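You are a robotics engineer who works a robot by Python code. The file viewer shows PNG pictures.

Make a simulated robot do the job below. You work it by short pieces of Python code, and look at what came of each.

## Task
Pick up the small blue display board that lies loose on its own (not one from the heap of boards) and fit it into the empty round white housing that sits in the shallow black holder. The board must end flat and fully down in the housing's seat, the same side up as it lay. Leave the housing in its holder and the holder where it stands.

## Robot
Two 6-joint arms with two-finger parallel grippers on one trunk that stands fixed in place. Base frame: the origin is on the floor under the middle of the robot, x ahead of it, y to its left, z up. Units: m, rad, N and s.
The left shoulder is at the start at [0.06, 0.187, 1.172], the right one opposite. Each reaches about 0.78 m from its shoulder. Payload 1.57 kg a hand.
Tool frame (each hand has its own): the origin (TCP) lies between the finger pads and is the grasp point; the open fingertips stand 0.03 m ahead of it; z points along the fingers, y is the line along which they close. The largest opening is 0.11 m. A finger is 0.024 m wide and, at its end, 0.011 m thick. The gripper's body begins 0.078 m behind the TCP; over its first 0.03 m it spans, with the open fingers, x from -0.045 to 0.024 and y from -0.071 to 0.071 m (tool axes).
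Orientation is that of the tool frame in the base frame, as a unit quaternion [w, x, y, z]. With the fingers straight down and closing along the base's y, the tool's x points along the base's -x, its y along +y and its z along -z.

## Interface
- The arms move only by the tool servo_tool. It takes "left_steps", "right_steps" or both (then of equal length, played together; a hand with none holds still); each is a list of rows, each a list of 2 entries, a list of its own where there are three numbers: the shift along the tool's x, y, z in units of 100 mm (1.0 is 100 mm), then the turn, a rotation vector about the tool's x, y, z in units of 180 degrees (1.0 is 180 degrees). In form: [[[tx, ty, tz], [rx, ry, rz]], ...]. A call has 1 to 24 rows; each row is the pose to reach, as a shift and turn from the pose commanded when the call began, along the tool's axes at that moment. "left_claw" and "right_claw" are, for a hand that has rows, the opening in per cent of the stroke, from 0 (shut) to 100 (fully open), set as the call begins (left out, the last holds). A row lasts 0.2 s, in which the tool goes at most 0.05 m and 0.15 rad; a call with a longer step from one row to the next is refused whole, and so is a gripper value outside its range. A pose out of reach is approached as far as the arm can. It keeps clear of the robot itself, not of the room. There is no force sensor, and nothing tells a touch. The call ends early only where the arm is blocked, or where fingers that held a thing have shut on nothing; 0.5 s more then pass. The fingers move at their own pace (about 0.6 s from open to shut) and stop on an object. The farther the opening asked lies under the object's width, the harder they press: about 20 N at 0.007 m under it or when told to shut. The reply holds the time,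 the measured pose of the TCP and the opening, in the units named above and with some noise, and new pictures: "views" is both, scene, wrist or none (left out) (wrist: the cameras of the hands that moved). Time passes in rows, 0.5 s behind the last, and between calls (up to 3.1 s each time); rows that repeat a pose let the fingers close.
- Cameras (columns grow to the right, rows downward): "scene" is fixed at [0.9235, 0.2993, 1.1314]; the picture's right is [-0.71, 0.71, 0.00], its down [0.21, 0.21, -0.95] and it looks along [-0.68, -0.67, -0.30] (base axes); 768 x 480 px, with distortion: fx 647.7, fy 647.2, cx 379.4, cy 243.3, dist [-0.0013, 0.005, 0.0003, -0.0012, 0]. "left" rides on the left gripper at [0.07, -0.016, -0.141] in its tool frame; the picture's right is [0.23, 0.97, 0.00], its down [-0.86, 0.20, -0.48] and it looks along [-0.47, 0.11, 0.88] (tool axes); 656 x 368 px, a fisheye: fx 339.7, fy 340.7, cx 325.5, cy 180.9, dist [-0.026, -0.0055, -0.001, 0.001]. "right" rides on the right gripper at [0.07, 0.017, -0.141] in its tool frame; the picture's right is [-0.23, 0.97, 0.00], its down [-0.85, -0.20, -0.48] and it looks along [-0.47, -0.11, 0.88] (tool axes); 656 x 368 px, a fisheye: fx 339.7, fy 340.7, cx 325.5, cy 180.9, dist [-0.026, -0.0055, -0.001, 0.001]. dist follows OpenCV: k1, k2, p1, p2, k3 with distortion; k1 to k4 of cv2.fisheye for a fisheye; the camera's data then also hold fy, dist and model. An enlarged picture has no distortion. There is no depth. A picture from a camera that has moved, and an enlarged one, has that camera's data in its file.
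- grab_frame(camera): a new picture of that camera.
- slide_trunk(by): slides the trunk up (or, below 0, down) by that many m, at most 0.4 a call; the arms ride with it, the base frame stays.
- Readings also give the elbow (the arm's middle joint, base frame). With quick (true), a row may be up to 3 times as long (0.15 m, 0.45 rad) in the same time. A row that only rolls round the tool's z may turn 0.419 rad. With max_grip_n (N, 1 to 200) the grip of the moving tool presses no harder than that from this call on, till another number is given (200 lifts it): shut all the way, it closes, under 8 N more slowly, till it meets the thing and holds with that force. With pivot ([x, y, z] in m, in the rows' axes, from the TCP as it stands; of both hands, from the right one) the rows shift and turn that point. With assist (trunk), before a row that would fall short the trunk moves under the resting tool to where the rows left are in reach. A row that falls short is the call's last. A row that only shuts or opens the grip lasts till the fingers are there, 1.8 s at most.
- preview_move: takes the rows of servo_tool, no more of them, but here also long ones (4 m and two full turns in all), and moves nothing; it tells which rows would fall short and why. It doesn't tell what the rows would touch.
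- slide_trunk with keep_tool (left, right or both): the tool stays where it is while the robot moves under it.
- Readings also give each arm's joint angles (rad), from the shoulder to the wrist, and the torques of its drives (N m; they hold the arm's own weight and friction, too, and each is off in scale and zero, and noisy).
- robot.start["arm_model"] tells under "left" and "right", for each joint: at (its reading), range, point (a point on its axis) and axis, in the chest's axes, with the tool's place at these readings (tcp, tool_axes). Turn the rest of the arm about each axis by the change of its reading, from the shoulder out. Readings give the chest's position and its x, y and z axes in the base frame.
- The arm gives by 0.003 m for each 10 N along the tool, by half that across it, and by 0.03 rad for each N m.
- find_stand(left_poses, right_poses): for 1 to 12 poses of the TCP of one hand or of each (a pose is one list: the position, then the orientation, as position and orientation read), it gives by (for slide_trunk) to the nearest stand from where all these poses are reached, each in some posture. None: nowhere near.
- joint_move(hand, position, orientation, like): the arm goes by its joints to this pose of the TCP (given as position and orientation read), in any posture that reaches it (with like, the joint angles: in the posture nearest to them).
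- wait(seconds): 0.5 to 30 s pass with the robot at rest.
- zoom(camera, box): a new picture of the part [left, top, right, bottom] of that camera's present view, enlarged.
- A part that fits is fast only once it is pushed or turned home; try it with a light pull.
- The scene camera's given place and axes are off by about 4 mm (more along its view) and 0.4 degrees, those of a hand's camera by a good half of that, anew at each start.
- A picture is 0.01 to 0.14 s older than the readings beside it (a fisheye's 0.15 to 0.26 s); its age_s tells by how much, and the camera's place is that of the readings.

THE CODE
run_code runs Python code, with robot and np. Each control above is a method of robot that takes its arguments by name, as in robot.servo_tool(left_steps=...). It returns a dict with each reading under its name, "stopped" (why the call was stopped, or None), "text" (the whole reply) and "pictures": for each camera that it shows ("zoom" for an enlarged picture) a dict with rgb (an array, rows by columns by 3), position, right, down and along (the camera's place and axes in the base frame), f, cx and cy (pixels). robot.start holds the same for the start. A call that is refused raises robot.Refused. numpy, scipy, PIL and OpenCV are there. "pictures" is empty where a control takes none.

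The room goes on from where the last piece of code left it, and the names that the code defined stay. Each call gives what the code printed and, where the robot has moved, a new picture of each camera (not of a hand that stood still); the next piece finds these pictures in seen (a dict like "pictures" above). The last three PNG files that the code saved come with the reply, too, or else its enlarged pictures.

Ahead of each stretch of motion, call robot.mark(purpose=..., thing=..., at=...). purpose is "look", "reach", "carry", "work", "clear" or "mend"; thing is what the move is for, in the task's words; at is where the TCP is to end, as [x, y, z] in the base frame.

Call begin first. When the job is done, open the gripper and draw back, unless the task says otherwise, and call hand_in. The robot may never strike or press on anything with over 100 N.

Request:
begin()

```text
The code runs in /workdir/runs/start0.
time: 0.0
left_position: [0.4064, -0.0081, 1.0592]
left_orientation: [0.0, -0.001, 1.0, 0.001]
left_opening: 0.1099
left_joint angles: [-0.511, 0.496, 0.0, 1.628, 0.0, 1.016, 0.51]
left_joint torques: [0.6, -8.01, -0.29, -3.54, 0.07, 0.16, 0.04]
left_elbow: [0.2049, 0.1087, 1.403]
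right_position: [0.3922, -0.3469, 1.0285]
right_orientation: [-0.001, -0.001, 1.0, 0.001]
right_opening: 0.1099
right_joint angles: [0.445, 0.461, 0.0, 1.827, 0.0, 0.852, -0.445]
right_joint torques: [-0.37, -9.84, -0.06, -2.77, -0.05, 0.12, 0.01]
right_elbow: [0.2034, -0.2532, 1.4114]
trunk travel left (down, up): [-0.7, 0.29]
chest position: [0.0017, -0.0009, 1.1713]
chest axes: [[1.0, 0.0, -0.0012], [0.0, 1.0, 0.001], [0.0012, -0.001, 1.0]]
at 0 s; pictures: scene, right, left
```

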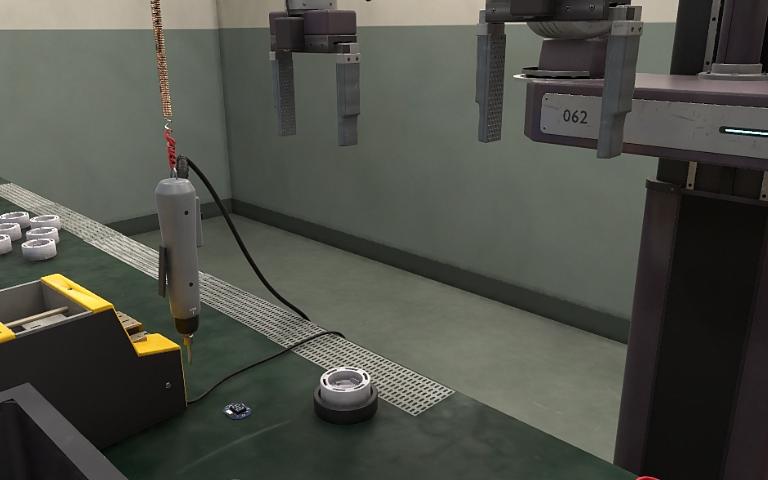

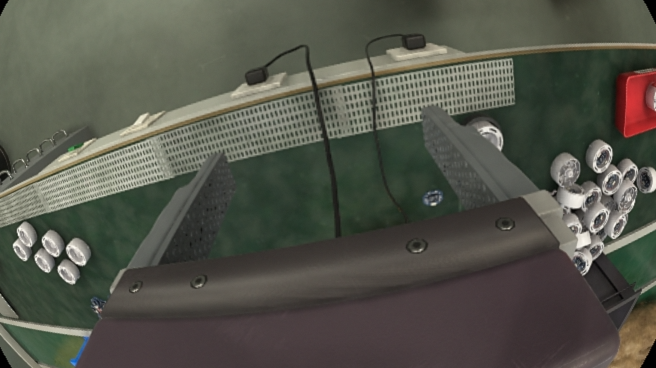

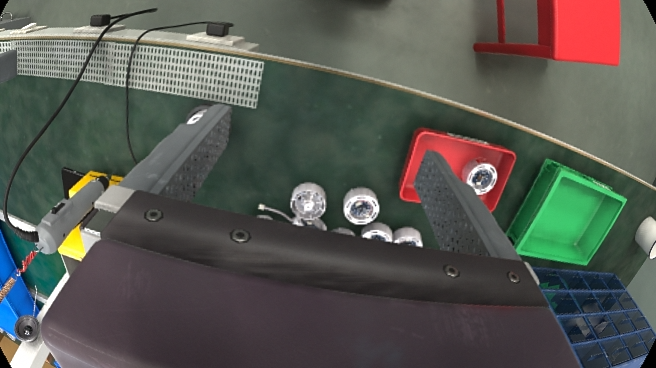

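```python
import cv2, json
from PIL import Image
print(robot.start.keys())
for k,v in robot.start['pictures'].items():
    print(k,{a:b for a,b in v.items() if a!='rgb'})
print(robot.start['arm_model'])
z1=robot.zoom(camera='scene',box=[200,380,280,440])
z2=robot.zoom(camera='scene',box=[295,350,400,430])
z3=robot.zoom(camera='right',box=[400,170,470,225])
for z in (z1,z2,z3):
    print(z['text']); print({a:b for a,b in z['pictures']['zoom'].items() if a!='rgb'}, z['pictures']['zoom']['rgb'].shape)
```

```text
dict_keys(['stopped', 'text', 'time', 'left_position', 'left_orientation', 'left_opening', 'left_joint angles', 'left_joint torques', 'left_elbow', 'right_position', 'right_orientation', 'right_opening', 'right_joint angles', 'right_joint torques', 'right_elbow', 'trunk travel left (down, up)', 'chest position', 'chest axes', 'pictures', 'arm_model'])
scene {'position': array([0.9235, 0.2993, 1.1314]), 'right': array([-0.7055,  0.7087,  0.    ]), 'down': array([ 0.2136,  0.2127, -0.9535]), 'along': array([-0.6757, -0.6727, -0.3015]), 'f': 647.7, 'cx': 379.4, 'cy': 243.3, 'fy': 647.2, 'dist': array([-0.0013,  0.005 ,  0.0003, -0.0012,  0.    ]), 'model': 'radial', 'age_s': 0.049}
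right {'position': array([ 0.3222, -0.33  ,  1.1689]), 'right': array([2.273e-01, 9.738e-01, 1.000e-04]), 'down': array([ 0.8555, -0.1997,  0.4778]), 'along': array([ 0.4654, -0.1085, -0.8784]), 'f': 339.7, 'cx': 325.5, 'cy': 180.9, 'fy': 340.7, 'dist': array([-0.026 , -0.0055, -0.001 ,  0.001 ]), 'model': 'fisheye', 'age_s': 0.241}
left {'position': array([ 0.337 , -0.0256,  1.2007]), 'right': array([-0.2276,  0.9737,  0.001 ]), 'down': array([0.8552, 0.1994, 0.4783]), 'along': array([ 0.4655,  0.1096, -0.8782]), 'f': 339.7, 'cx': 325.5, 'cy': 180.9, 'fy': 340.7, 'dist': array([-0.026 , -0.0055, -0.001 ,  0.001 ]), 'model': 'fisheye', 'age_s': 0.19}
{'left': {'at': [-0.51086, 0.49585, 0.0, 1.62892, 0.00035, 1.01613, 0.51033], 'range': [[-2.25147, 2.25147], [-0.31416, 2.70526], [0.0, 0.0], [0.03491, 2.56563], [-2.86234, 2.86234], [-0.95993, 2.00713], [-3.00197, 3.00197]], 'point': [[0.0587, 0.1884, -0.0998], [0.0586, 0.1885, 0.0002], [0.0941, 0.1687, 0.0757], [0.2025, 0.1079, 0.2359], [0.2775, 0.0659, 0.2221], [0.4044, -0.0052, 0.1324], [0.4045, -0.0054, 0.0624]], 'axis': [[-0.0012, 0.001, 1.0], [0.4889, 0.8723, -0.0003], [0.0, 0.0, 0.0], [0.4889, 0.8723, -0.0003], [-0.7425, 0.4163, 0.5248], [0.4888, 0.8724, -0.0006], [-0.0016, 0.0016, 1.0]], 'slides': [False, False, False, False, False, False, False], 'tcp': [0.4048, -0.0056, -0.1106], 'tool_axes': [[-1.0, 0.0004, -0.0016], [0.0004, 1.0, -0.0016], [0.0016, -0.0016, -1.0]]}, 'right': {'at': [0.44558, 0.46112, 0.0, 1.82806, 0.0, 0.85242, -0.44558], 'range': [[-2.25147, 2.25147], [-0.31416, 2.70526], [0.0, 0.0], [0.03491, 2.56563], [-2.86234, 2.86234], [-0.95993, 2.00713], [-3.00197, 3.00197]], 'point': [[0.0587, -0.1863, -0.0994], [0.0586, -0.1862, 0.0006], [0.0929, -0.2026, 0.0774], [0.2, -0.2536, 0.2418], [0.2745, -0.2892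, 0.2142], [0.3907, -0.3448, 0.1019], [0.3908, -0.3449, 0.0319]], 'axis': [[0.0012, -0.001, -1.0], [0.431, 0.9024, -0.0004], [0.0, 0.0, 0.0], [0.431, 0.9024, -0.0004], [0.6801, -0.3251, -0.657], [0.431, 0.9024, -0.0004], [0.0012, -0.0011, -1.0]], 'slides': [False, False, False, False, False, False, False], 'tcp': [0.391, -0.345, -0.1411], 'tool_axes': [[-1.0, 0.0, -0.0012], [0.0, 1.0, -0.0011], [0.0012, -0.0011, -1.0]]}}
7.99 times; it has an f, cx and cy of its own
{'position': array([0.9235, 0.2993, 1.1314]), 'right': array([-0.7055,  0.7087,  0.    ]), 'down': array([ 0.2136,  0.2127, -0.9535]), 'along': array([-0.6757, -0.6727, -0.3015]), 'f': 5175.8, 'cx': 1496.4, 'cy': -1092.0, 'age_s': 0.049} (480, 768, 3)
5.99 times; it has an f, cx and cy of its own
{'position': array([0.9235, 0.2993, 1.1314]), 'right': array([-0.7055,  0.7087,  0.    ]), 'down': array([ 0.2136,  0.2127, -0.9535]), 'along': array([-0.6757, -0.6727, -0.3015]), 'f': 3881.8, 'cx': 574.7, 'cy': -639.8, 'age_s': 0.049} (480, 768, 3)
7.20 times; it has an f, cx and cy of its own
{'position': array([ 0.3222, -0.33  ,  1.1689]), 'right': array([2.273e-01, 9.738e-01, 1.000e-04]), 'down': array([ 0.8555, -0.1997,  0.4778]), 'along': array([ 0.4654, -0.1085, -0.8784]), 'f': 2447.2, 'cx': -506.4, 'cy': 199.4, 'age_s': 0.241} (656, 656, 3)
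at 0 s; pictures: 002_zoom.png, 003_zoom.png, 004_zoom.png
```

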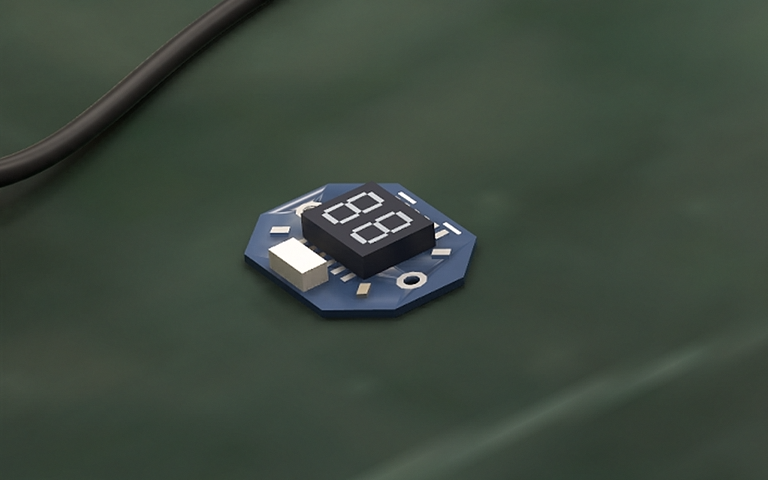

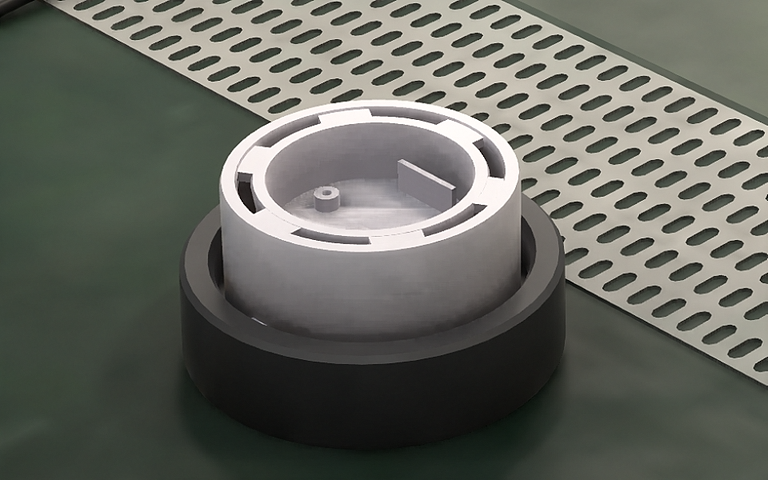

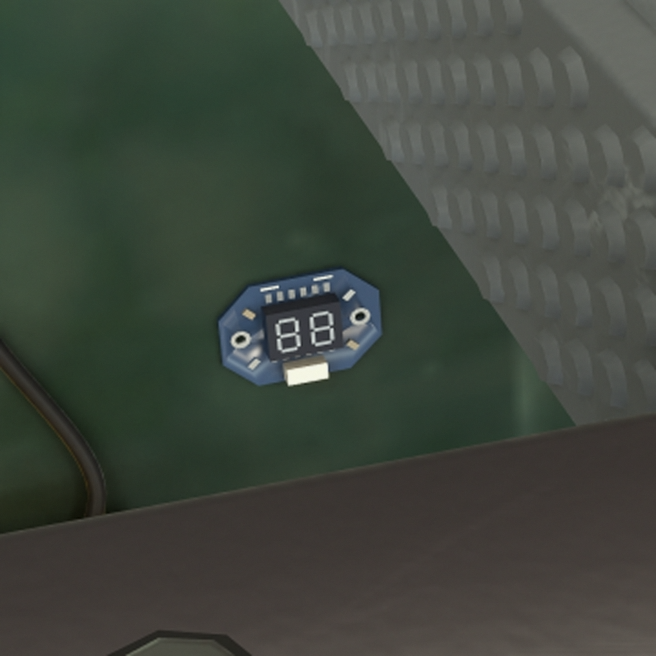

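```python
Zb_s=z1['pictures']['zoom']; Zh_s=z2['pictures']['zoom']; Zb_r=z3['pictures']['zoom']
z4=robot.zoom(camera='right',box=[455,105,515,165])
z5=robot.zoom(camera='left',box=[335,180,390,235])
z6=robot.zoom(camera='left',box=[455,150,510,205])
for z in (z4,z5,z6):
    print(z['text']); print({a:b for a,b in z['pictures']['zoom'].items() if a!='rgb'}, z['pictures']['zoom']['rgb'].shape)
```

```text
7.20 times; it has an f, cx and cy of its own
{'position': array([ 0.3222, -0.33  ,  1.1689]), 'right': array([2.273e-01, 9.738e-01, 1.000e-04]), 'down': array([ 0.8555, -0.1997,  0.4778]), 'along': array([ 0.4654, -0.1085, -0.8784]), 'f': 2447.2, 'cx': -954.1, 'cy': 702.9, 'age_s': 0.241} (656, 656, 3)
7.20 times; it has an f, cx and cy of its own
{'position': array([ 0.337 , -0.0256,  1.2007]), 'right': array([-0.2276,  0.9737,  0.001 ]), 'down': array([0.8552, 0.1994, 0.4783]), 'along': array([ 0.4655,  0.1096, -0.8782]), 'f': 2447.2, 'cx': 55.6, 'cy': 132.7, 'age_s': 0.19} (656, 656, 3)
7.20 times; it has an f, cx and cy of its own
{'position': array([ 0.337 , -0.0256,  1.2007]), 'right': array([-0.2276,  0.9737,  0.001 ]), 'down': array([0.8552, 0.1994, 0.4783]), 'along': array([ 0.4655,  0.1096, -0.8782]), 'f': 2447.2, 'cx': -913.6, 'cy': 355.7, 'age_s': 0.19} (656, 656, 3)
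at 0 s; pictures: 005_zoom.png, 006_zoom.png, 007_zoom.png
```

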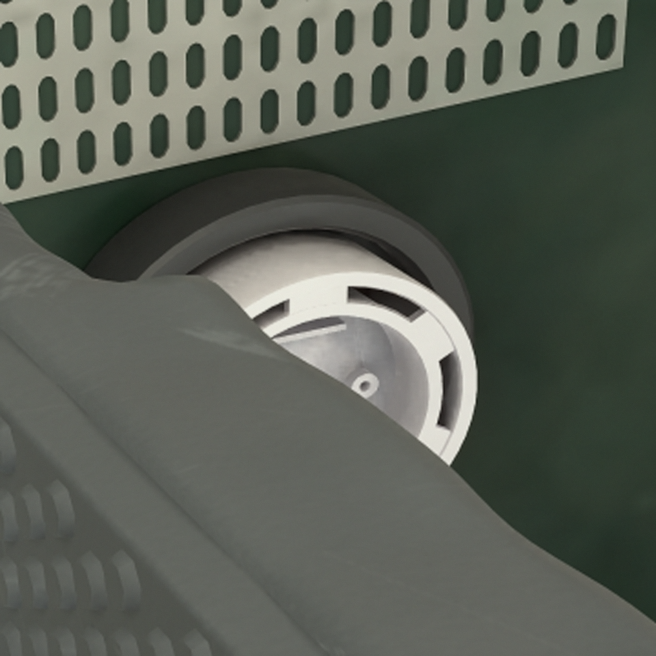

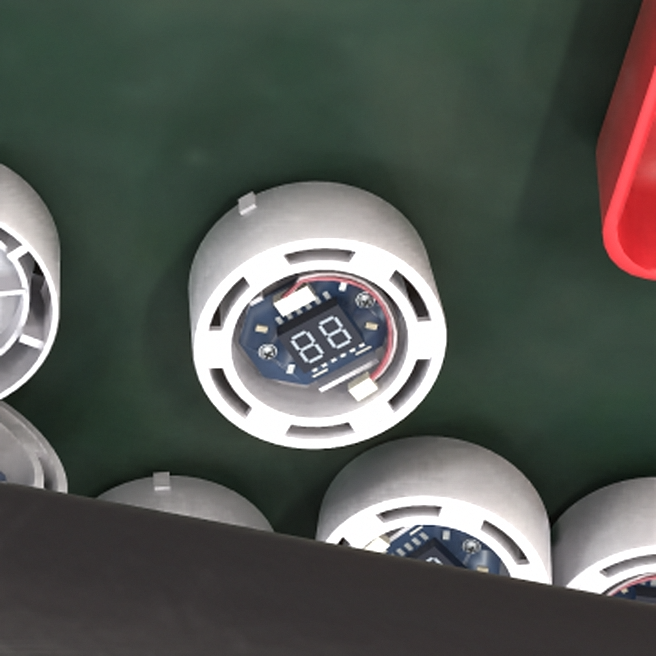

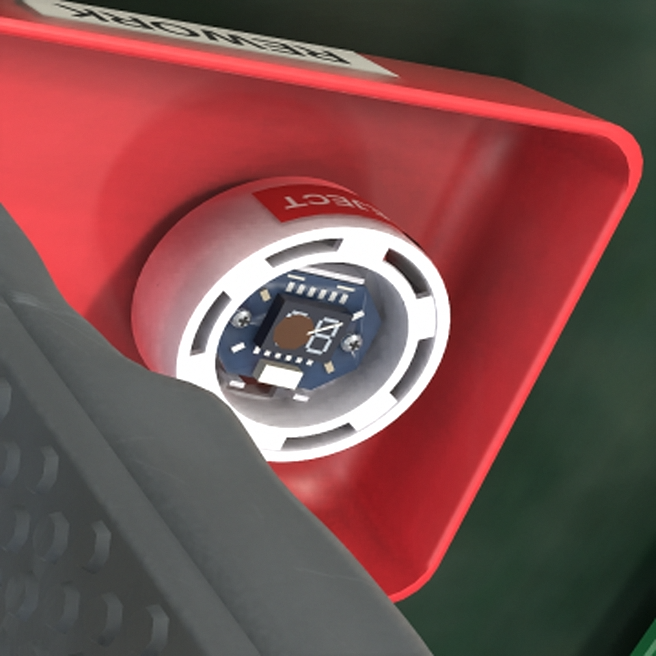

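```python
Zh_r=z4['pictures']['zoom']; Zf_l=z5['pictures']['zoom']
def ray(P,u,v):
    if P.get('model')=='fisheye':
        K=np.array([[P['f'],0,P['cx']],[0,P['fy'],P['cy']],[0,0,1.]])
        x,y=cv2.fisheye.undistortPoints(np.array([[[u,v]]],float),K,np.array(P['dist'],float))[0,0]
    elif P.get('model')=='radial':
        K=np.array([[P['f'],0,P['cx']],[0,P['fy'],P['cy']],[0,0,1.]])
        x,y=cv2.undistortPoints(np.array([[[u,v]]],float),K,np.array(P['dist'],float))[0,0]
    else:
        x=(u-P['cx'])/P['f']; y=(v-P['cy'])/P['f']
    d=x*np.array(P['right'])+y*np.array(P['down'])+np.array(P['along'])
    return np.array(P['position']),d/np.linalg.norm(d)
def tri(*rs):
    A=np.zeros((3,3));b=np.zeros(3)
    for o,d in rs:
        M=np.eye(3)-np.outer(d,d);A+=M;b+=M@o
    p=np.linalg.solve(A,b)
    return p,[float(np.linalg.norm(np.cross(p-o,d))) for o,d in rs]
def onz(P,u,v,z):
    o,d=ray(P,u,v);return o+d*(z-o[2])/d[2]
def proj(P,p):
    q=np.array(p)-P['position'];x,y,z=q@P['right'],q@P['down'],q@P['along']
    if P.get('model')=='fisheye':
        K=np.array([[P['f'],0,P['cx']],[0,P['fy'],P['cy']],[0,0,1.]])
        return cv2.fisheye.distortPoints(np.array([[[x/z,y/z]]]),K,np.array(P['dist'],float))[0,0]
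    return np.array([P['cx']+P['f']*x/z,P['cy']+P['f']*y/z])
np.set_printoptions(precision=4,suppress=True)
print('hole+',tri(ray(Zb_s,412,281),ray(Zb_r,360,316)))
print('hole-',tri(ray(Zb_s,309,209),ray(Zb_r,241,339)))
print('disp c',tri(ray(Zb_s,368,218),ray(Zb_r,305,332)))
print('rib end',tri(ray(Zh_s,455,188),ray(Zh_r,345,326)))
def up(P,box,s,name):
    im=Image.fromarray(P['rgb']).crop(box); im=im.resize((im.width*s,im.height*s),Image.BICUBIC); im.save(name)
up(Zb_s,(230,160,490,335),4,'a.png'); up(Zb_r,(205,250,395,400),5,'b.png'); up(Zh_s,(210,90,530,270),3,'c.png')
```

```text
hole+ (array([ 0.6046, -0.2199,  0.7557]), [0.0009723080061980729, 0.0009723080061980515])
hole- (array([ 0.6047, -0.2436,  0.7561]), [0.0006280647148367443, 0.0006280647148367934])
disp c (array([ 0.6033, -0.2317,  0.7594]), [0.0009549966323006307, 0.0009549966323005262])
rib end (array([ 0.5049, -0.1504,  0.7828]), [0.002104992999555126, 0.002104992999555213])
at 0 s; pictures: a.png, b.png, c.png
```

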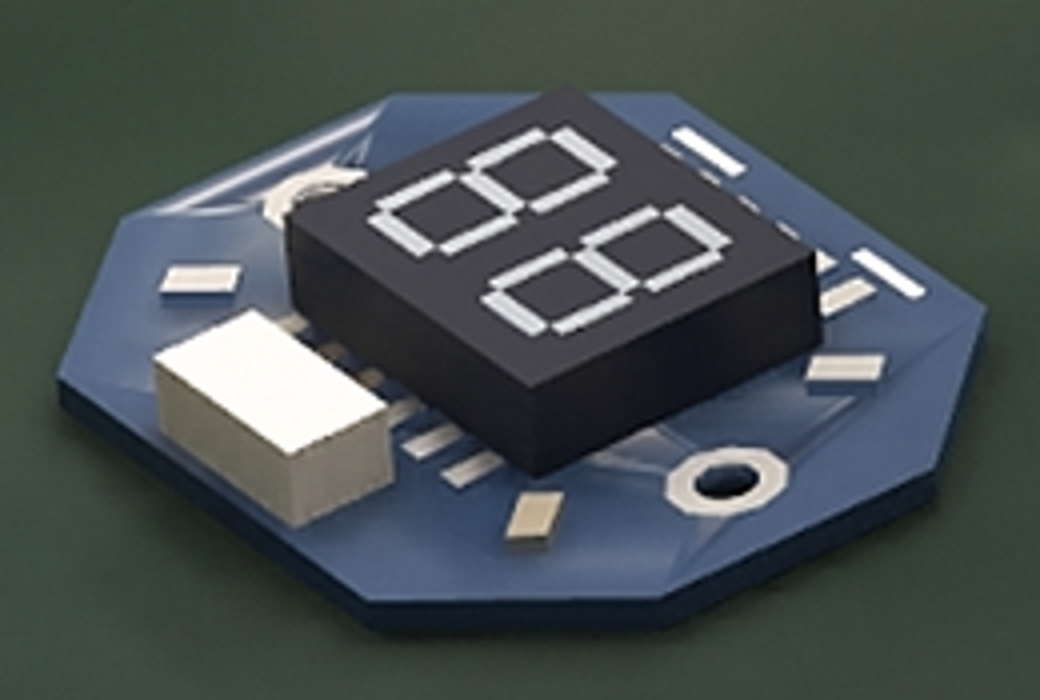

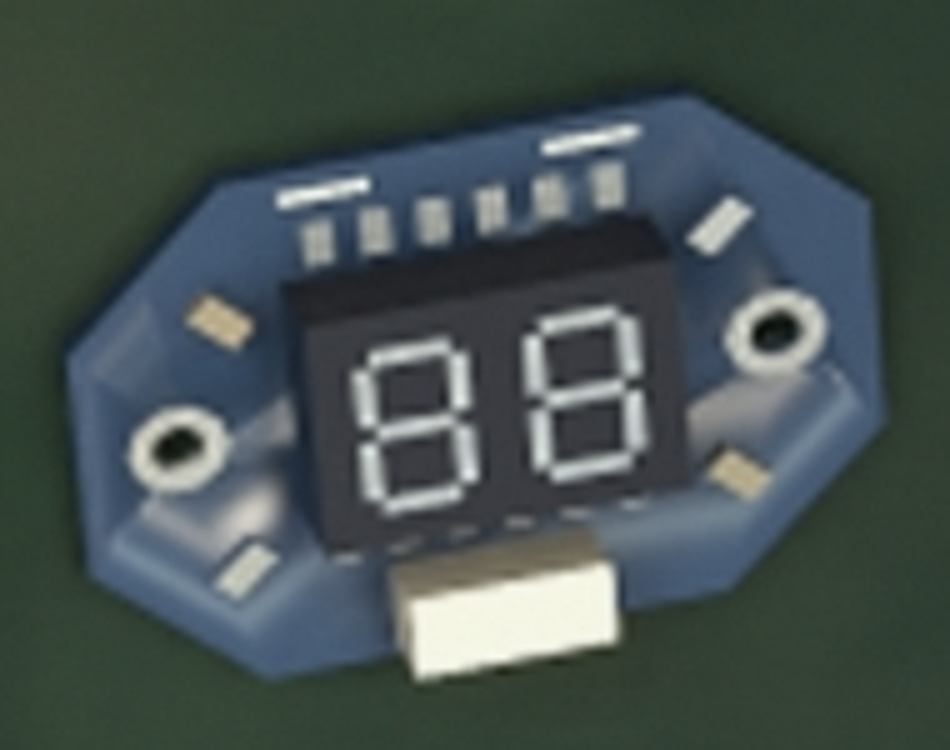

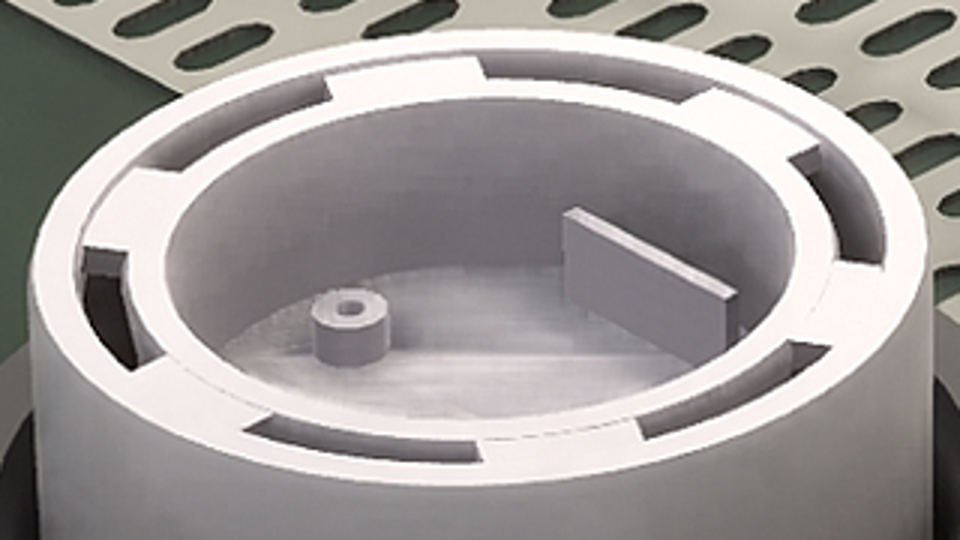

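```python
def A(u,v): return (230+(u+0.5)/4-0.5,160+(v+0.5)/4-0.5)
def B(u,v): return (205+(u+0.5)/5-0.5,250+(v+0.5)/5-0.5)
def C(u,v): return (210+(u+0.5)/3-0.5,90+(v+0.5)/3-0.5)
sa=[(987,310),(937,470),(664,596),(366,600),(57,378),(121,217),(390,94),(675,94)]
sb=[(690,92),(868,200),(886,420),(730,590),(270,680),(88,572),(68,360),(220,183)]
for a,b in zip(sa,sb):
    print(tri(ray(Zb_s,*A(*a)),ray(Zb_r,*B(*b))), onz(Zb_s,*A(*a),0.7557), onz(Zb_r,*B(*b),0.7557))
print('display')
for a,b in zip([(815,253),(530,385),(285,213),(567,86)],[(675,255),(692,485),(328,552),(303,322)]):
    print(tri(ray(Zb_s,*A(*a)),ray(Zb_r,*B(*b))), onz(Zb_s,*A(*a),0.7597), onz(Zb_r,*B(*b),0.7597))
print('conn')
for a,b in zip([(388,405),(293,454),(153,357),(250,309)],[(612,560),(618,641),(416,680),(410,598)]):
    print(tri(ray(Zb_s,*A(*a)),ray(Zb_r,*B(*b))))
print('disp base',onz(Zb_s,*A(538,478),0.7557))
print('housing')
for z in (0.785,0.79,0.795):
    print(z,[onz(Zh_s,*C(*p),z) for p in [(30,275),(926,245),(480,29),(480,485),(165,270),(795,245),(490,96),(470,421)]])
print('rib',onz(Zh_s,*C(572,212),0.7828),onz(Zh_s,*C(732,294),0.7828))
for z in (0.775,0.778,0.781):
    print('post',onz(Zh_s,*C(350,307),z),onz(Zh_r,365,385,z))
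```

```text
(array([ 0.5927, -0.2226,  0.7558]), [0.0009553249924563069, 0.0009553249924562472]) [ 0.5922 -0.2218  0.7557] [ 0.5936 -0.2231  0.7557]
(array([ 0.5993, -0.216 ,  0.7557]), [0.0010393471055922213, 0.0010393471055923046]) [ 0.5989 -0.2149  0.7557] [ 0.6002 -0.2166  0.7557]
(array([ 0.6098, -0.216 ,  0.7557]), [0.0009565044395384001, 0.0009565044395381233]) [ 0.6094 -0.2149  0.7557] [ 0.6106 -0.2165  0.7557]
(array([ 0.6166, -0.2226,  0.7556]), [0.0008109029501853152, 0.0008109029501853185]) [ 0.6163 -0.2216  0.7557] [ 0.6173 -0.2231  0.7557]
(array([ 0.6166, -0.2409,  0.7558]), [0.0007960551749170219, 0.0007960551749169978]) [ 0.6162 -0.2401  0.7557] [ 0.6174 -0.2413  0.7557]
(array([ 0.6098, -0.2476,  0.7559]), [0.0007035917772454742, 0.0007035917772455763]) [ 0.6094 -0.2471  0.7557] [ 0.6106 -0.248   0.7557]
(array([ 0.5994, -0.2475,  0.7562]), [0.0007744396866692666, 0.0007744396866692778]) [ 0.5987 -0.2473  0.7557] [ 0.6004 -0.2479  0.7557]
(array([ 0.5926, -0.2409,  0.7561]), [0.000873899847511833, 0.0008738998475116862]) [ 0.5919 -0.2405  0.7557] [ 0.5936 -0.2413  0.7557]
display
(array([ 0.5978, -0.2246,  0.7593]), [0.0008767599248533875, 0.0008767599248532608]) [ 0.5977 -0.2231  0.7597] [ 0.5983 -0.2252  0.7597]
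(array([ 0.6087, -0.2247,  0.7592]), [0.000823799268204244, 0.0008237992682042369]) [ 0.6088 -0.223   0.7597] [ 0.6091 -0.2253  0.7597]
(array([ 0.6087, -0.239 ,  0.7593]), [0.0006790269068028776, 0.0006790269068028119]) [ 0.6087 -0.2376  0.7597] [ 0.609  -0.2395  0.7597]
(array([ 0.5977, -0.2391,  0.7593]), [0.0007262248786137575, 0.0007262248786138862]) [ 0.5977 -0.2377  0.7597] [ 0.5981 -0.2396  0.7597]
conn
(array([ 0.6121, -0.2278,  0.7585]), [0.0007662747374469208, 0.0007662747374469054])
(array([ 0.6159, -0.2278,  0.7585]), [0.0009039624051018075, 0.0009039624051017203])
(array([ 0.6159, -0.2358,  0.7585]), [0.0008098493890902319, 0.0008098493890901728])
(array([ 0.6121, -0.2358,  0.7586]), [0.00067838684143245, 0.0006783868414324674])
disp base [ 0.6084 -0.2237  0.7557]
housing
0.785 [array([ 0.5339, -0.1774,  0.785 ]), array([ 0.494 , -0.1424,  0.785 ]), array([ 0.4948, -0.1809,  0.785 ]), array([ 0.5312, -0.1409,  0.785 ]), array([ 0.5279, -0.1722,  0.785 ]), array([ 0.4995, -0.1479,  0.785 ]), array([ 0.5001, -0.1742,  0.785 ]), array([ 0.5268, -0.1466,  0.785 ])]
0.79 [array([ 0.5395, -0.1706,  0.79  ]), array([ 0.5002, -0.1361,  0.79  ]), array([ 0.501, -0.174,  0.79 ]), array([ 0.5368, -0.1345,  0.79  ]), array([ 0.5336, -0.1654,  0.79  ]), array([ 0.5056, -0.1415,  0.79  ]), array([ 0.5062, -0.1674,  0.79  ]), array([ 0.5325, -0.1401,  0.79  ])]
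0.795 [array([ 0.5451, -0.1637,  0.795 ]), array([ 0.5064, -0.1297,  0.795 ]), array([ 0.5072, -0.167 ,  0.795 ]), array([ 0.5425, -0.1282,  0.795 ]), array([ 0.5393, -0.1586,  0.795 ]), array([ 0.5118, -0.135 ,  0.795 ]), array([ 0.5123, -0.1605,  0.795 ]), array([ 0.5382, -0.1337,  0.795 ])]
rib [ 0.5035 -0.1631  0.7828] [ 0.5035 -0.1492  0.7828]
post [ 0.5115 -0.1745  0.775 ] [ 0.5219 -0.1447  0.775 ]
post [ 0.5149 -0.1705  0.778 ] [ 0.5204 -0.1461  0.778 ]
post [ 0.5184 -0.1665  0.781 ] [ 0.5189 -0.1475  0.781 ]
at 0 s; pictures: none, as the robot has not moved
```

```python
z7=robot.zoom(camera='scene',box=[460,90,530,155])
z8=robot.zoom(camera='scene',box=[575,105,645,170])
z9=robot.zoom(camera='scene',box=[260,70,380,160])
Zf1=z7['pictures']['zoom'];Zf2=z8['pictures']['zoom'];Zf3=z9['pictures']['zoom']
for z in (Zf1,Zf2,Zf3): print(z['f'],z['cx'],z['cy'])
```

```text
4773.1 -468.9 1131.6
4773.1 -1318.1 1021.3
3449.0 699.8 923.8
at 0 s; pictures: 008_zoom.png, 009_zoom.png, 010_zoom.png
```

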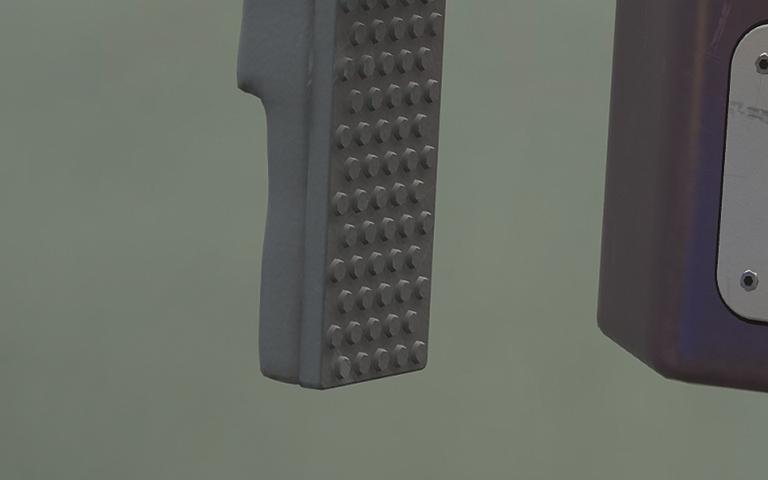

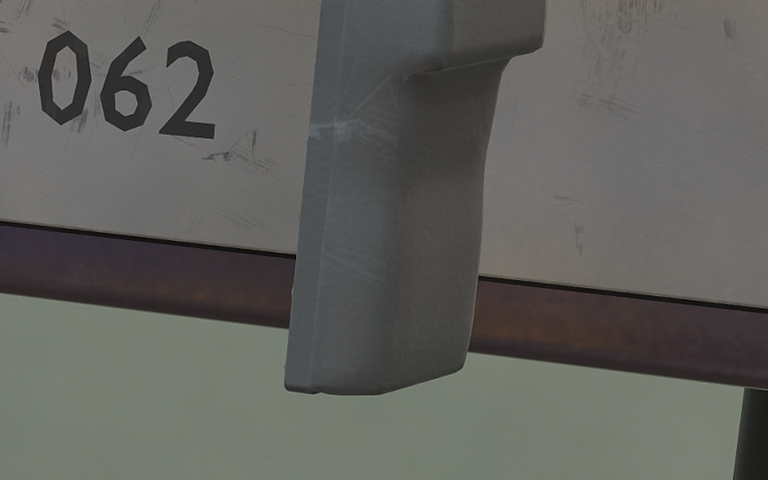

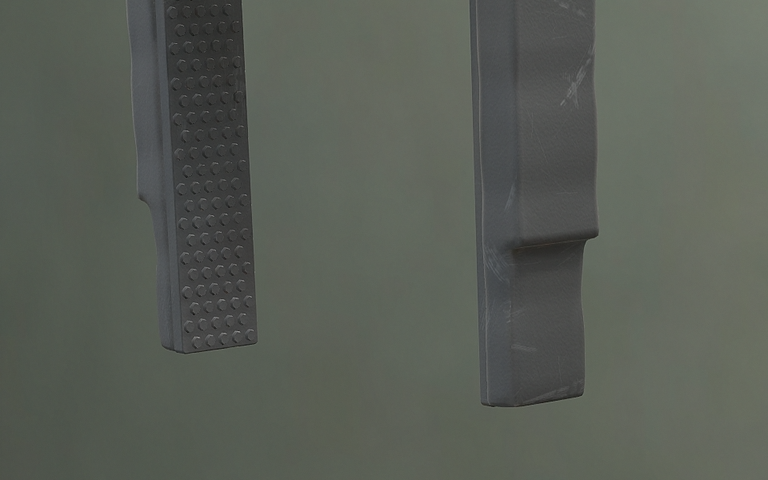

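```python
def ony(P,u,v,y):
    o,d=ray(P,u,v);return o+d*(y-o[1])/d[1]
def onx(P,u,v,x):
    o,d=ray(P,u,v);return o+d*(x-o[0])/d[0]
print('L -y finger',ony(Zf1,322,389,-0.063),ony(Zf1,427,370,-0.063))
x0=ony(Zf1,322,389,-0.063)[0]; print(onx(Zf1,299,385,x0),onx(Zf1,260,374,x0))
p=ony(Zf2,284,389,0.0469);print('L +y finger',p,onx(Zf2,310,392,p[0]),onx(Zf2,382,394,p[0]))
print('R -y',ony(Zf3,183,353,-0.4019),ony(Zf3,257,344,-0.4019))
p=ony(Zf3,481,404,-0.292);print('R +y',p,onx(Zf3,512,405,p[0]))
za=robot.zoom(camera='right',box=[400,85,470,150])
zb=robot.zoom(camera='right',box=[185,135,255,200])
zc=robot.zoom(camera='left',box=[170,90,230,145])
Zfr1=za['pictures']['zoom'];Zfr2=zb['pictures']['zoom'];Zh_l=zc['pictures']['zoom']
```

```text
L -y finger [ 0.415  -0.063   1.0371] [ 0.3916 -0.063   1.0371]
[ 0.415  -0.0666  1.0372] [ 0.415  -0.0729  1.038 ]
L +y finger [0.4106 0.0469 1.0359] [0.4106 0.0501 1.0359] [0.4106 0.0586 1.0368]
R -y [ 0.4021 -0.4019  1.0076] [ 0.3788 -0.4019  1.0075]
R +y [ 0.4005 -0.292   1.0069] [ 0.4005 -0.2814  1.0079]
at 0 s; pictures: 011_zoom.png, 012_zoom.png, 013_zoom.png
```

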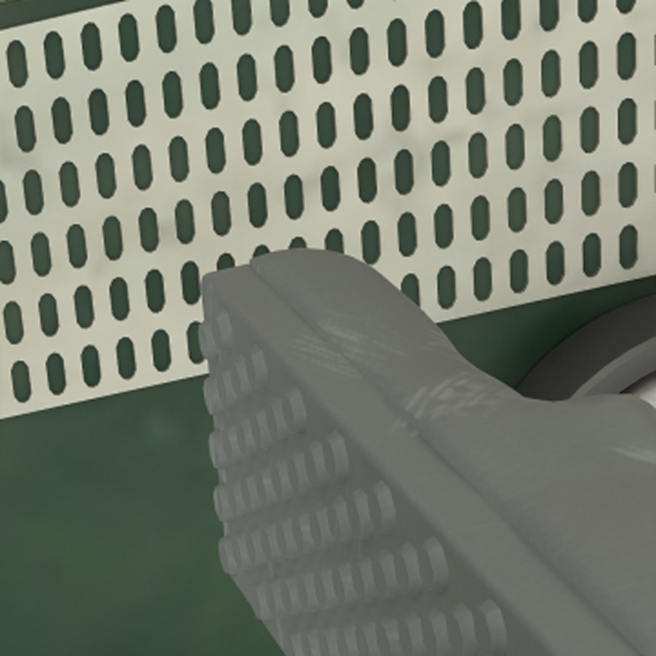

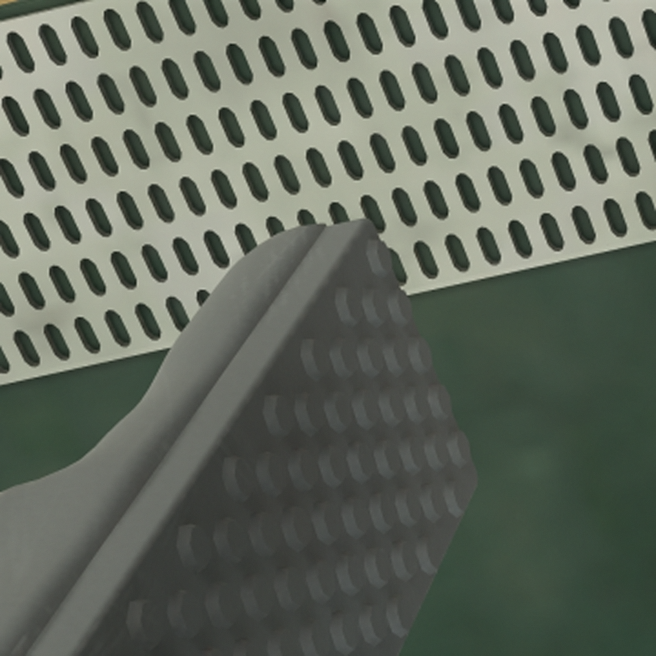

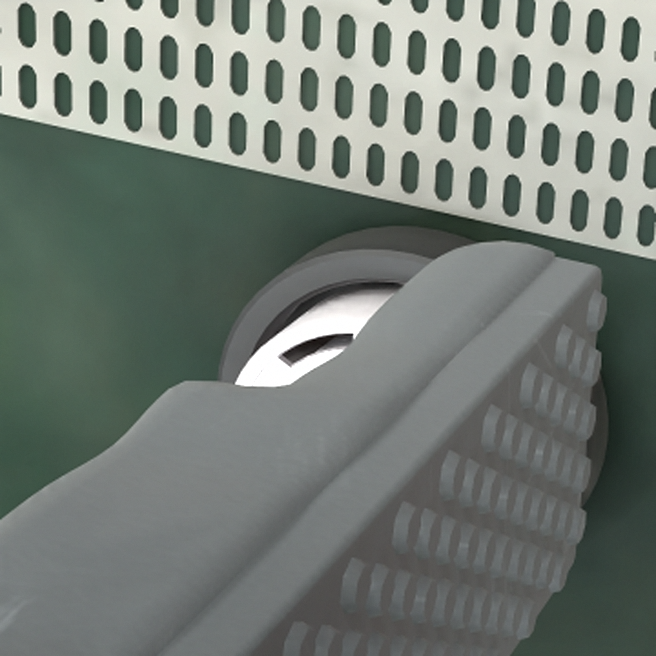

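```python
from scipy.spatial.transform import Rotation as Rot
def Rq(q): return Rot.from_quat([q[1],q[2],q[3],q[0]]).as_matrix()
S=robot.start
Rr=Rq(S['right_orientation']);pr=np.array(S['right_position'])
Rl=Rq(S['left_orientation']);pl=np.array(S['left_position'])
print(S['right_orientation'],S['right_position'])
def tray(P,u,v,R,p):
    o,d=ray(P,u,v);return R.T@(o-p),R.T@d
for P,uv,y,R,p in [(Zfr1,(203,274),0.055,Rr,pr),(Zfr1,(221,566),0.055,Rr,pr),(Zfr2,(367,218),-0.055,Rr,pr),(Zfr2,(478,478),-0.055,Rr,pr),(Zh_l,(601,266),-0.055,Rl,pl),(Zh_l,(584,548),-0.055,Rl,pl)]:
    o,d=tray(P,*uv,R,p);print(o,o+d*(y-o[1])/d[1],o+d*(0.03-o[2])/d[2])
print(Rr.T@Zfr1['right'],Rr.T@Zfr1['down'],Rr.T@Zfr1['along'])
g=robot.grab_frame(camera='right');print(g.keys(),g['text'])
print({a:b for a,b in g['pictures']['right'].items() if a!='rgb'})
```

```text
[-0.001, -0.001, 1.0, 0.001] [0.3922, -0.3469, 1.0285]
[ 0.0702  0.0173 -0.1402] [0.0119 0.055  0.027 ] [0.0109 0.0557 0.03  ]
[ 0.0702  0.0173 -0.1402] [-0.0119  0.055   0.0302] [-0.0118  0.055   0.03  ]
[ 0.0702  0.0173 -0.1402] [ 0.0118 -0.055   0.0271] [ 0.0108 -0.0563  0.03  ]
[ 0.0702  0.0173 -0.1402] [-0.0113 -0.055   0.0275] [-0.0125 -0.0561  0.03  ]
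[ 0.0694 -0.0171 -0.1415] [ 0.0116 -0.055   0.0287] [ 0.0112 -0.0553  0.03  ]
[ 0.0694 -0.0171 -0.1415] [-0.0116 -0.055   0.0319] [-0.0107 -0.0546  0.03  ]
[-0.2292  0.9733  0.0014] [-0.8541 -0.2005 -0.4799] [-0.4669 -0.1112  0.8772]
dict_keys(['stopped', 'text', 'taken', 'pictures']) taken
{'position': array([ 0.3222, -0.33  ,  1.1689]), 'right': array([0.2273, 0.9738, 0.0001]), 'down': array([ 0.8555, -0.1997,  0.4778]), 'along': array([ 0.4654, -0.1085, -0.8784]), 'f': 339.7, 'cx': 325.5, 'cy': 180.9, 'fy': 340.7, 'dist': array([-0.026 , -0.0055, -0.001 ,  0.001 ]), 'model': 'fisheye', 'age_s': 0.241}
at 0 s; pictures: none, as the robot has not moved
```

```python
up(Zf_l,(215,255,425,430),5,'a.png'); Zrej=z6['pictures']['zoom']; up(Zrej,(200,245,420,440),5,'b.png')
zd=robot.zoom(camera='right',box=[545,135,645,235]); Zheap=zd['pictures']['zoom']
up(Zheap,(0,0,656,656),2,'c.png')
Ps=S['pictures']['scene'];Pl=S['pictures']['left'];Pr=S['pictures']['right']
print('sd top',tri(ray(Ps,172,178),ray(Pl,38,250)))
print('sd collar',tri(ray(Ps,187,325),ray(Pl,100,184)))
print('sd hook',tri(ray(Ps,168,130),ray(Pl,18,273)))
for uv in [(187,412),(100,450)]: print('feeder',onz(Ps,*uv,0.754))
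```

```text
sd top (array([ 0.6126, -0.3067,  0.9951]), [0.0012318578878181545, 0.0012318578878181062])
sd collar (array([ 0.6131, -0.305 ,  0.8334]), [0.0003403044851363635, 0.00034030448513636347])
sd hook (array([ 0.6109, -0.3072,  1.0418]), [0.002960503437694488, 0.002960503437694838])
feeder [ 0.6415 -0.2687  0.754 ]
feeder [ 0.7341 -0.2678  0.754 ]
at 0 s; pictures: a.png, b.png, c.png
```

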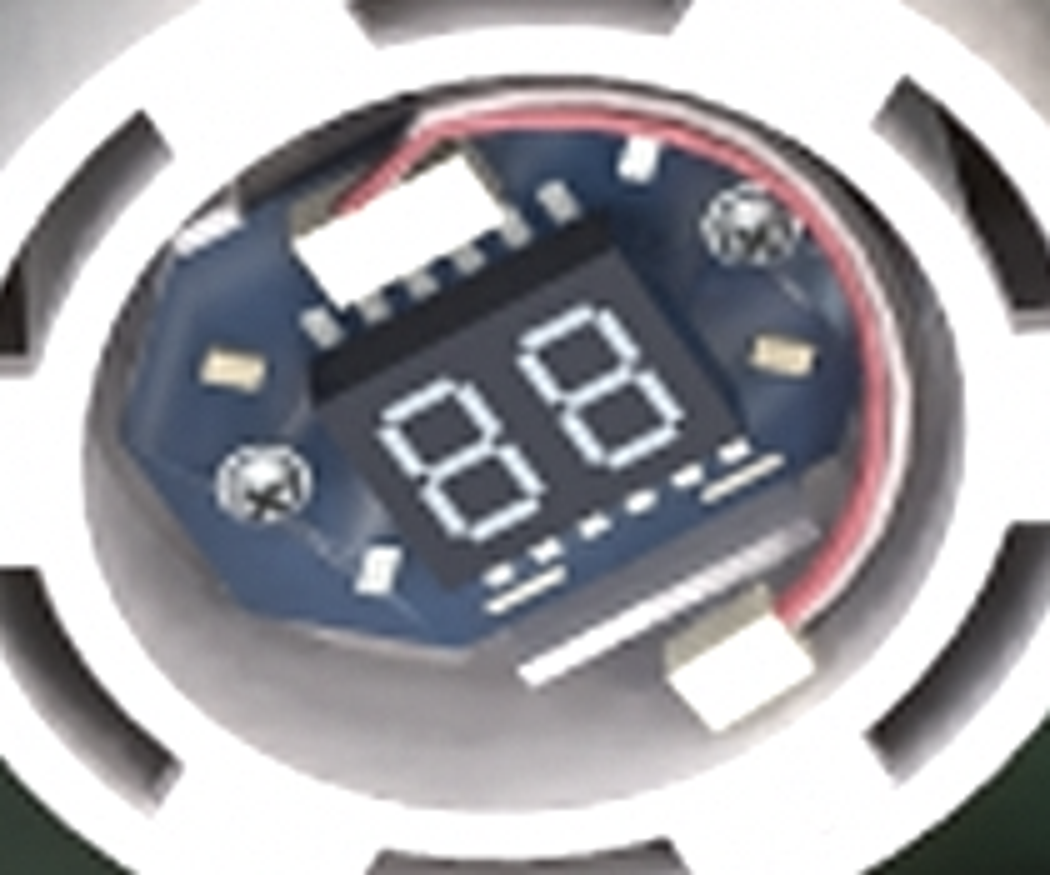

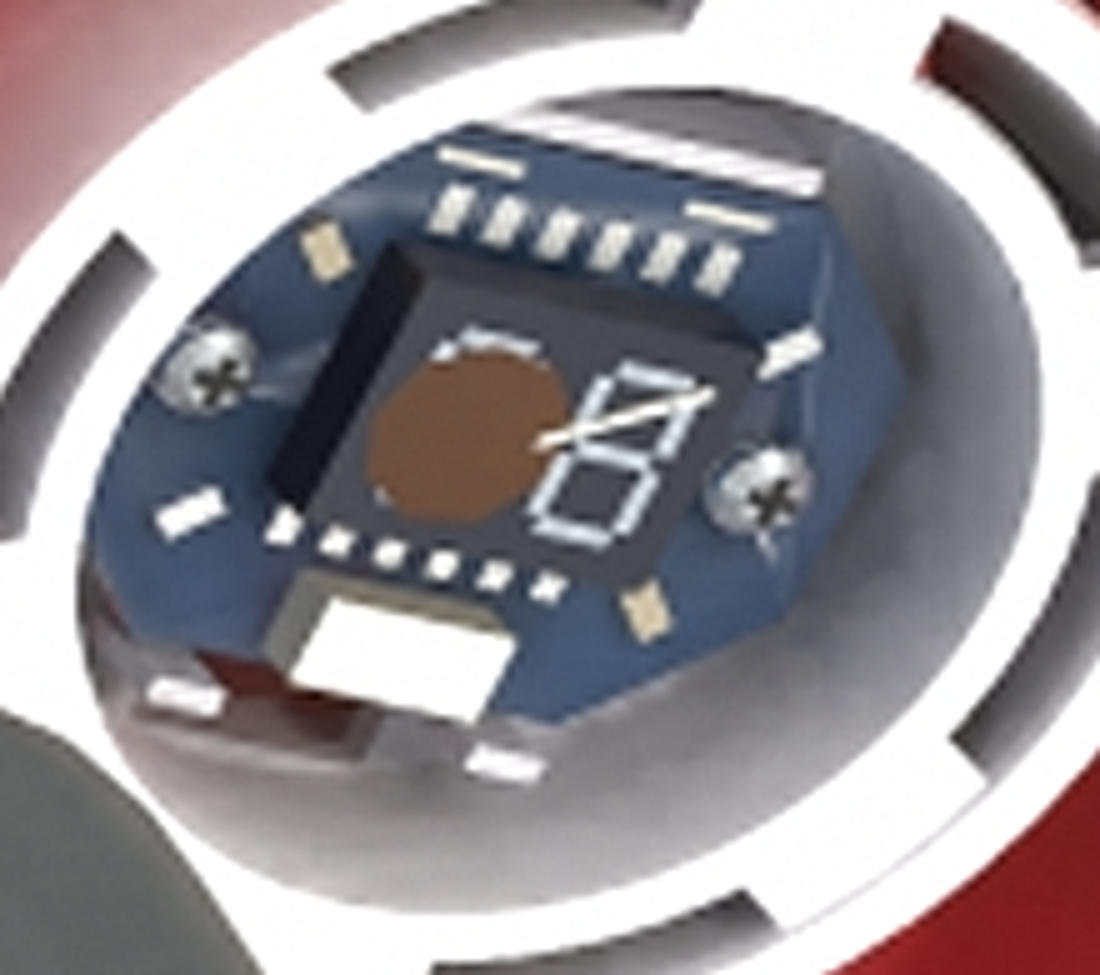

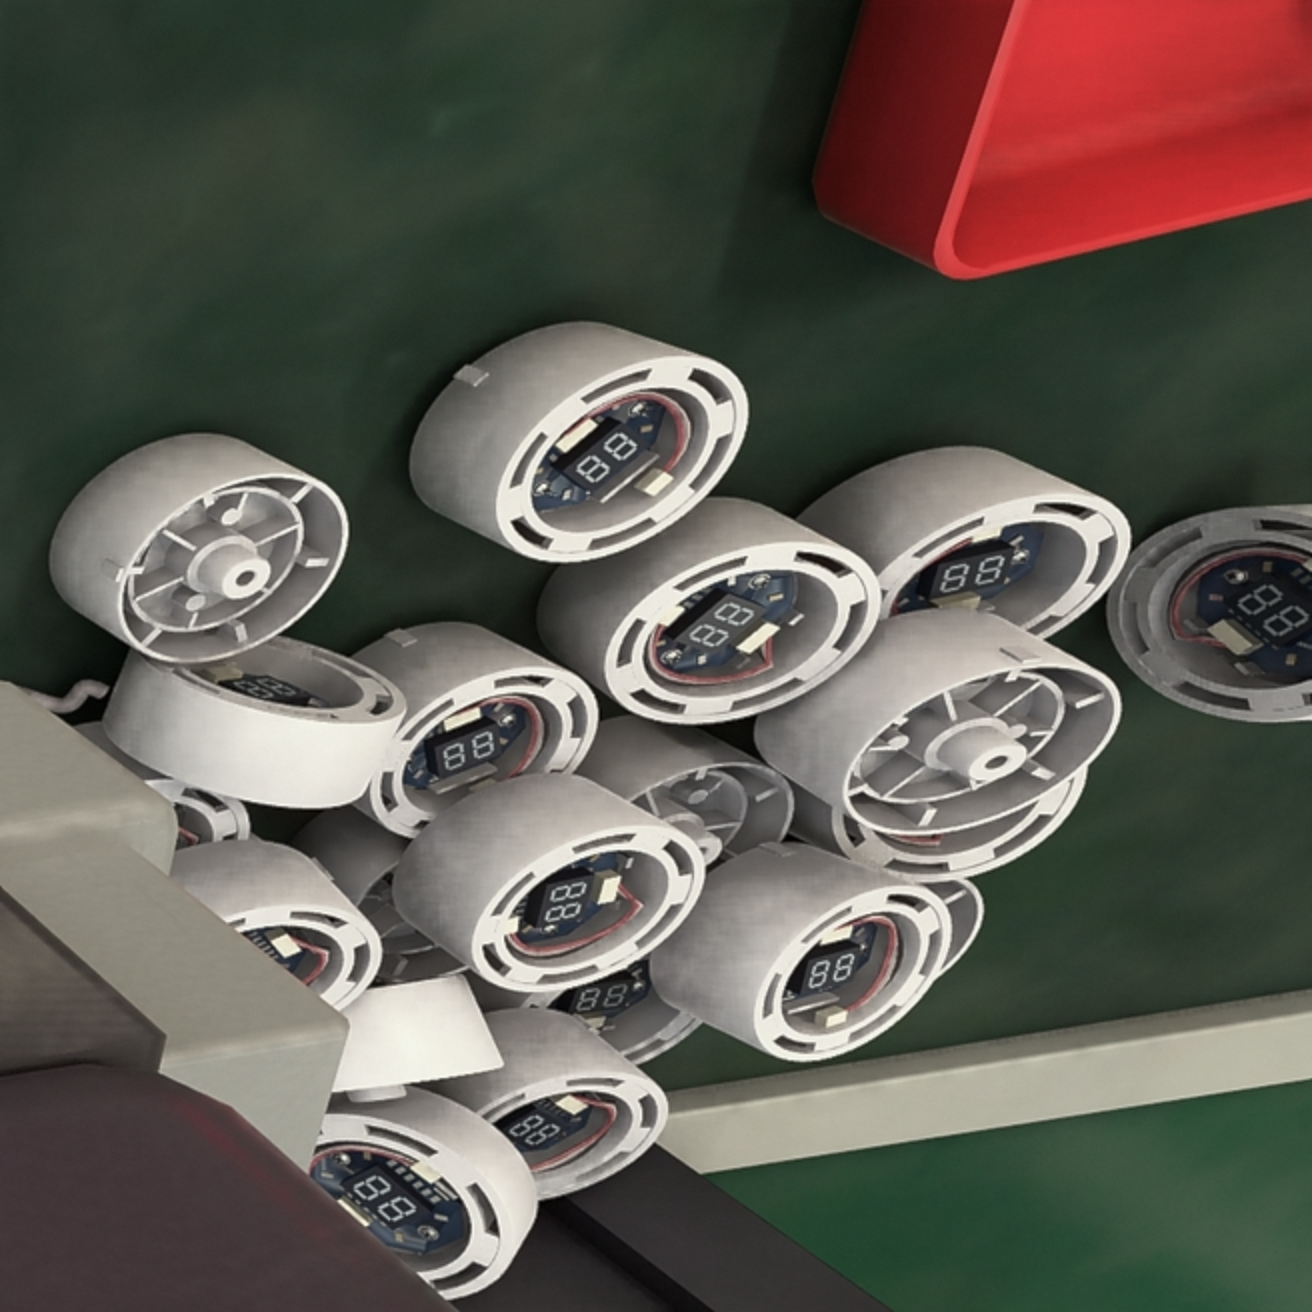

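```python
Zg1=robot.zoom(camera='scene',box=[250,0,390,90])['pictures']['zoom']
Zg2=robot.zoom(camera='scene',box=[460,0,660,110])['pictures']['zoom']
Zsd=robot.zoom(camera='scene',box=[60,140,360,420])['pictures']['zoom']
print(Zsd['rgb'].shape,Zsd['f'])
```

```text
(480, 768, 3) 1109.8
at 0 s; pictures: 016_zoom.png, 017_zoom.png, 018_zoom.png
```

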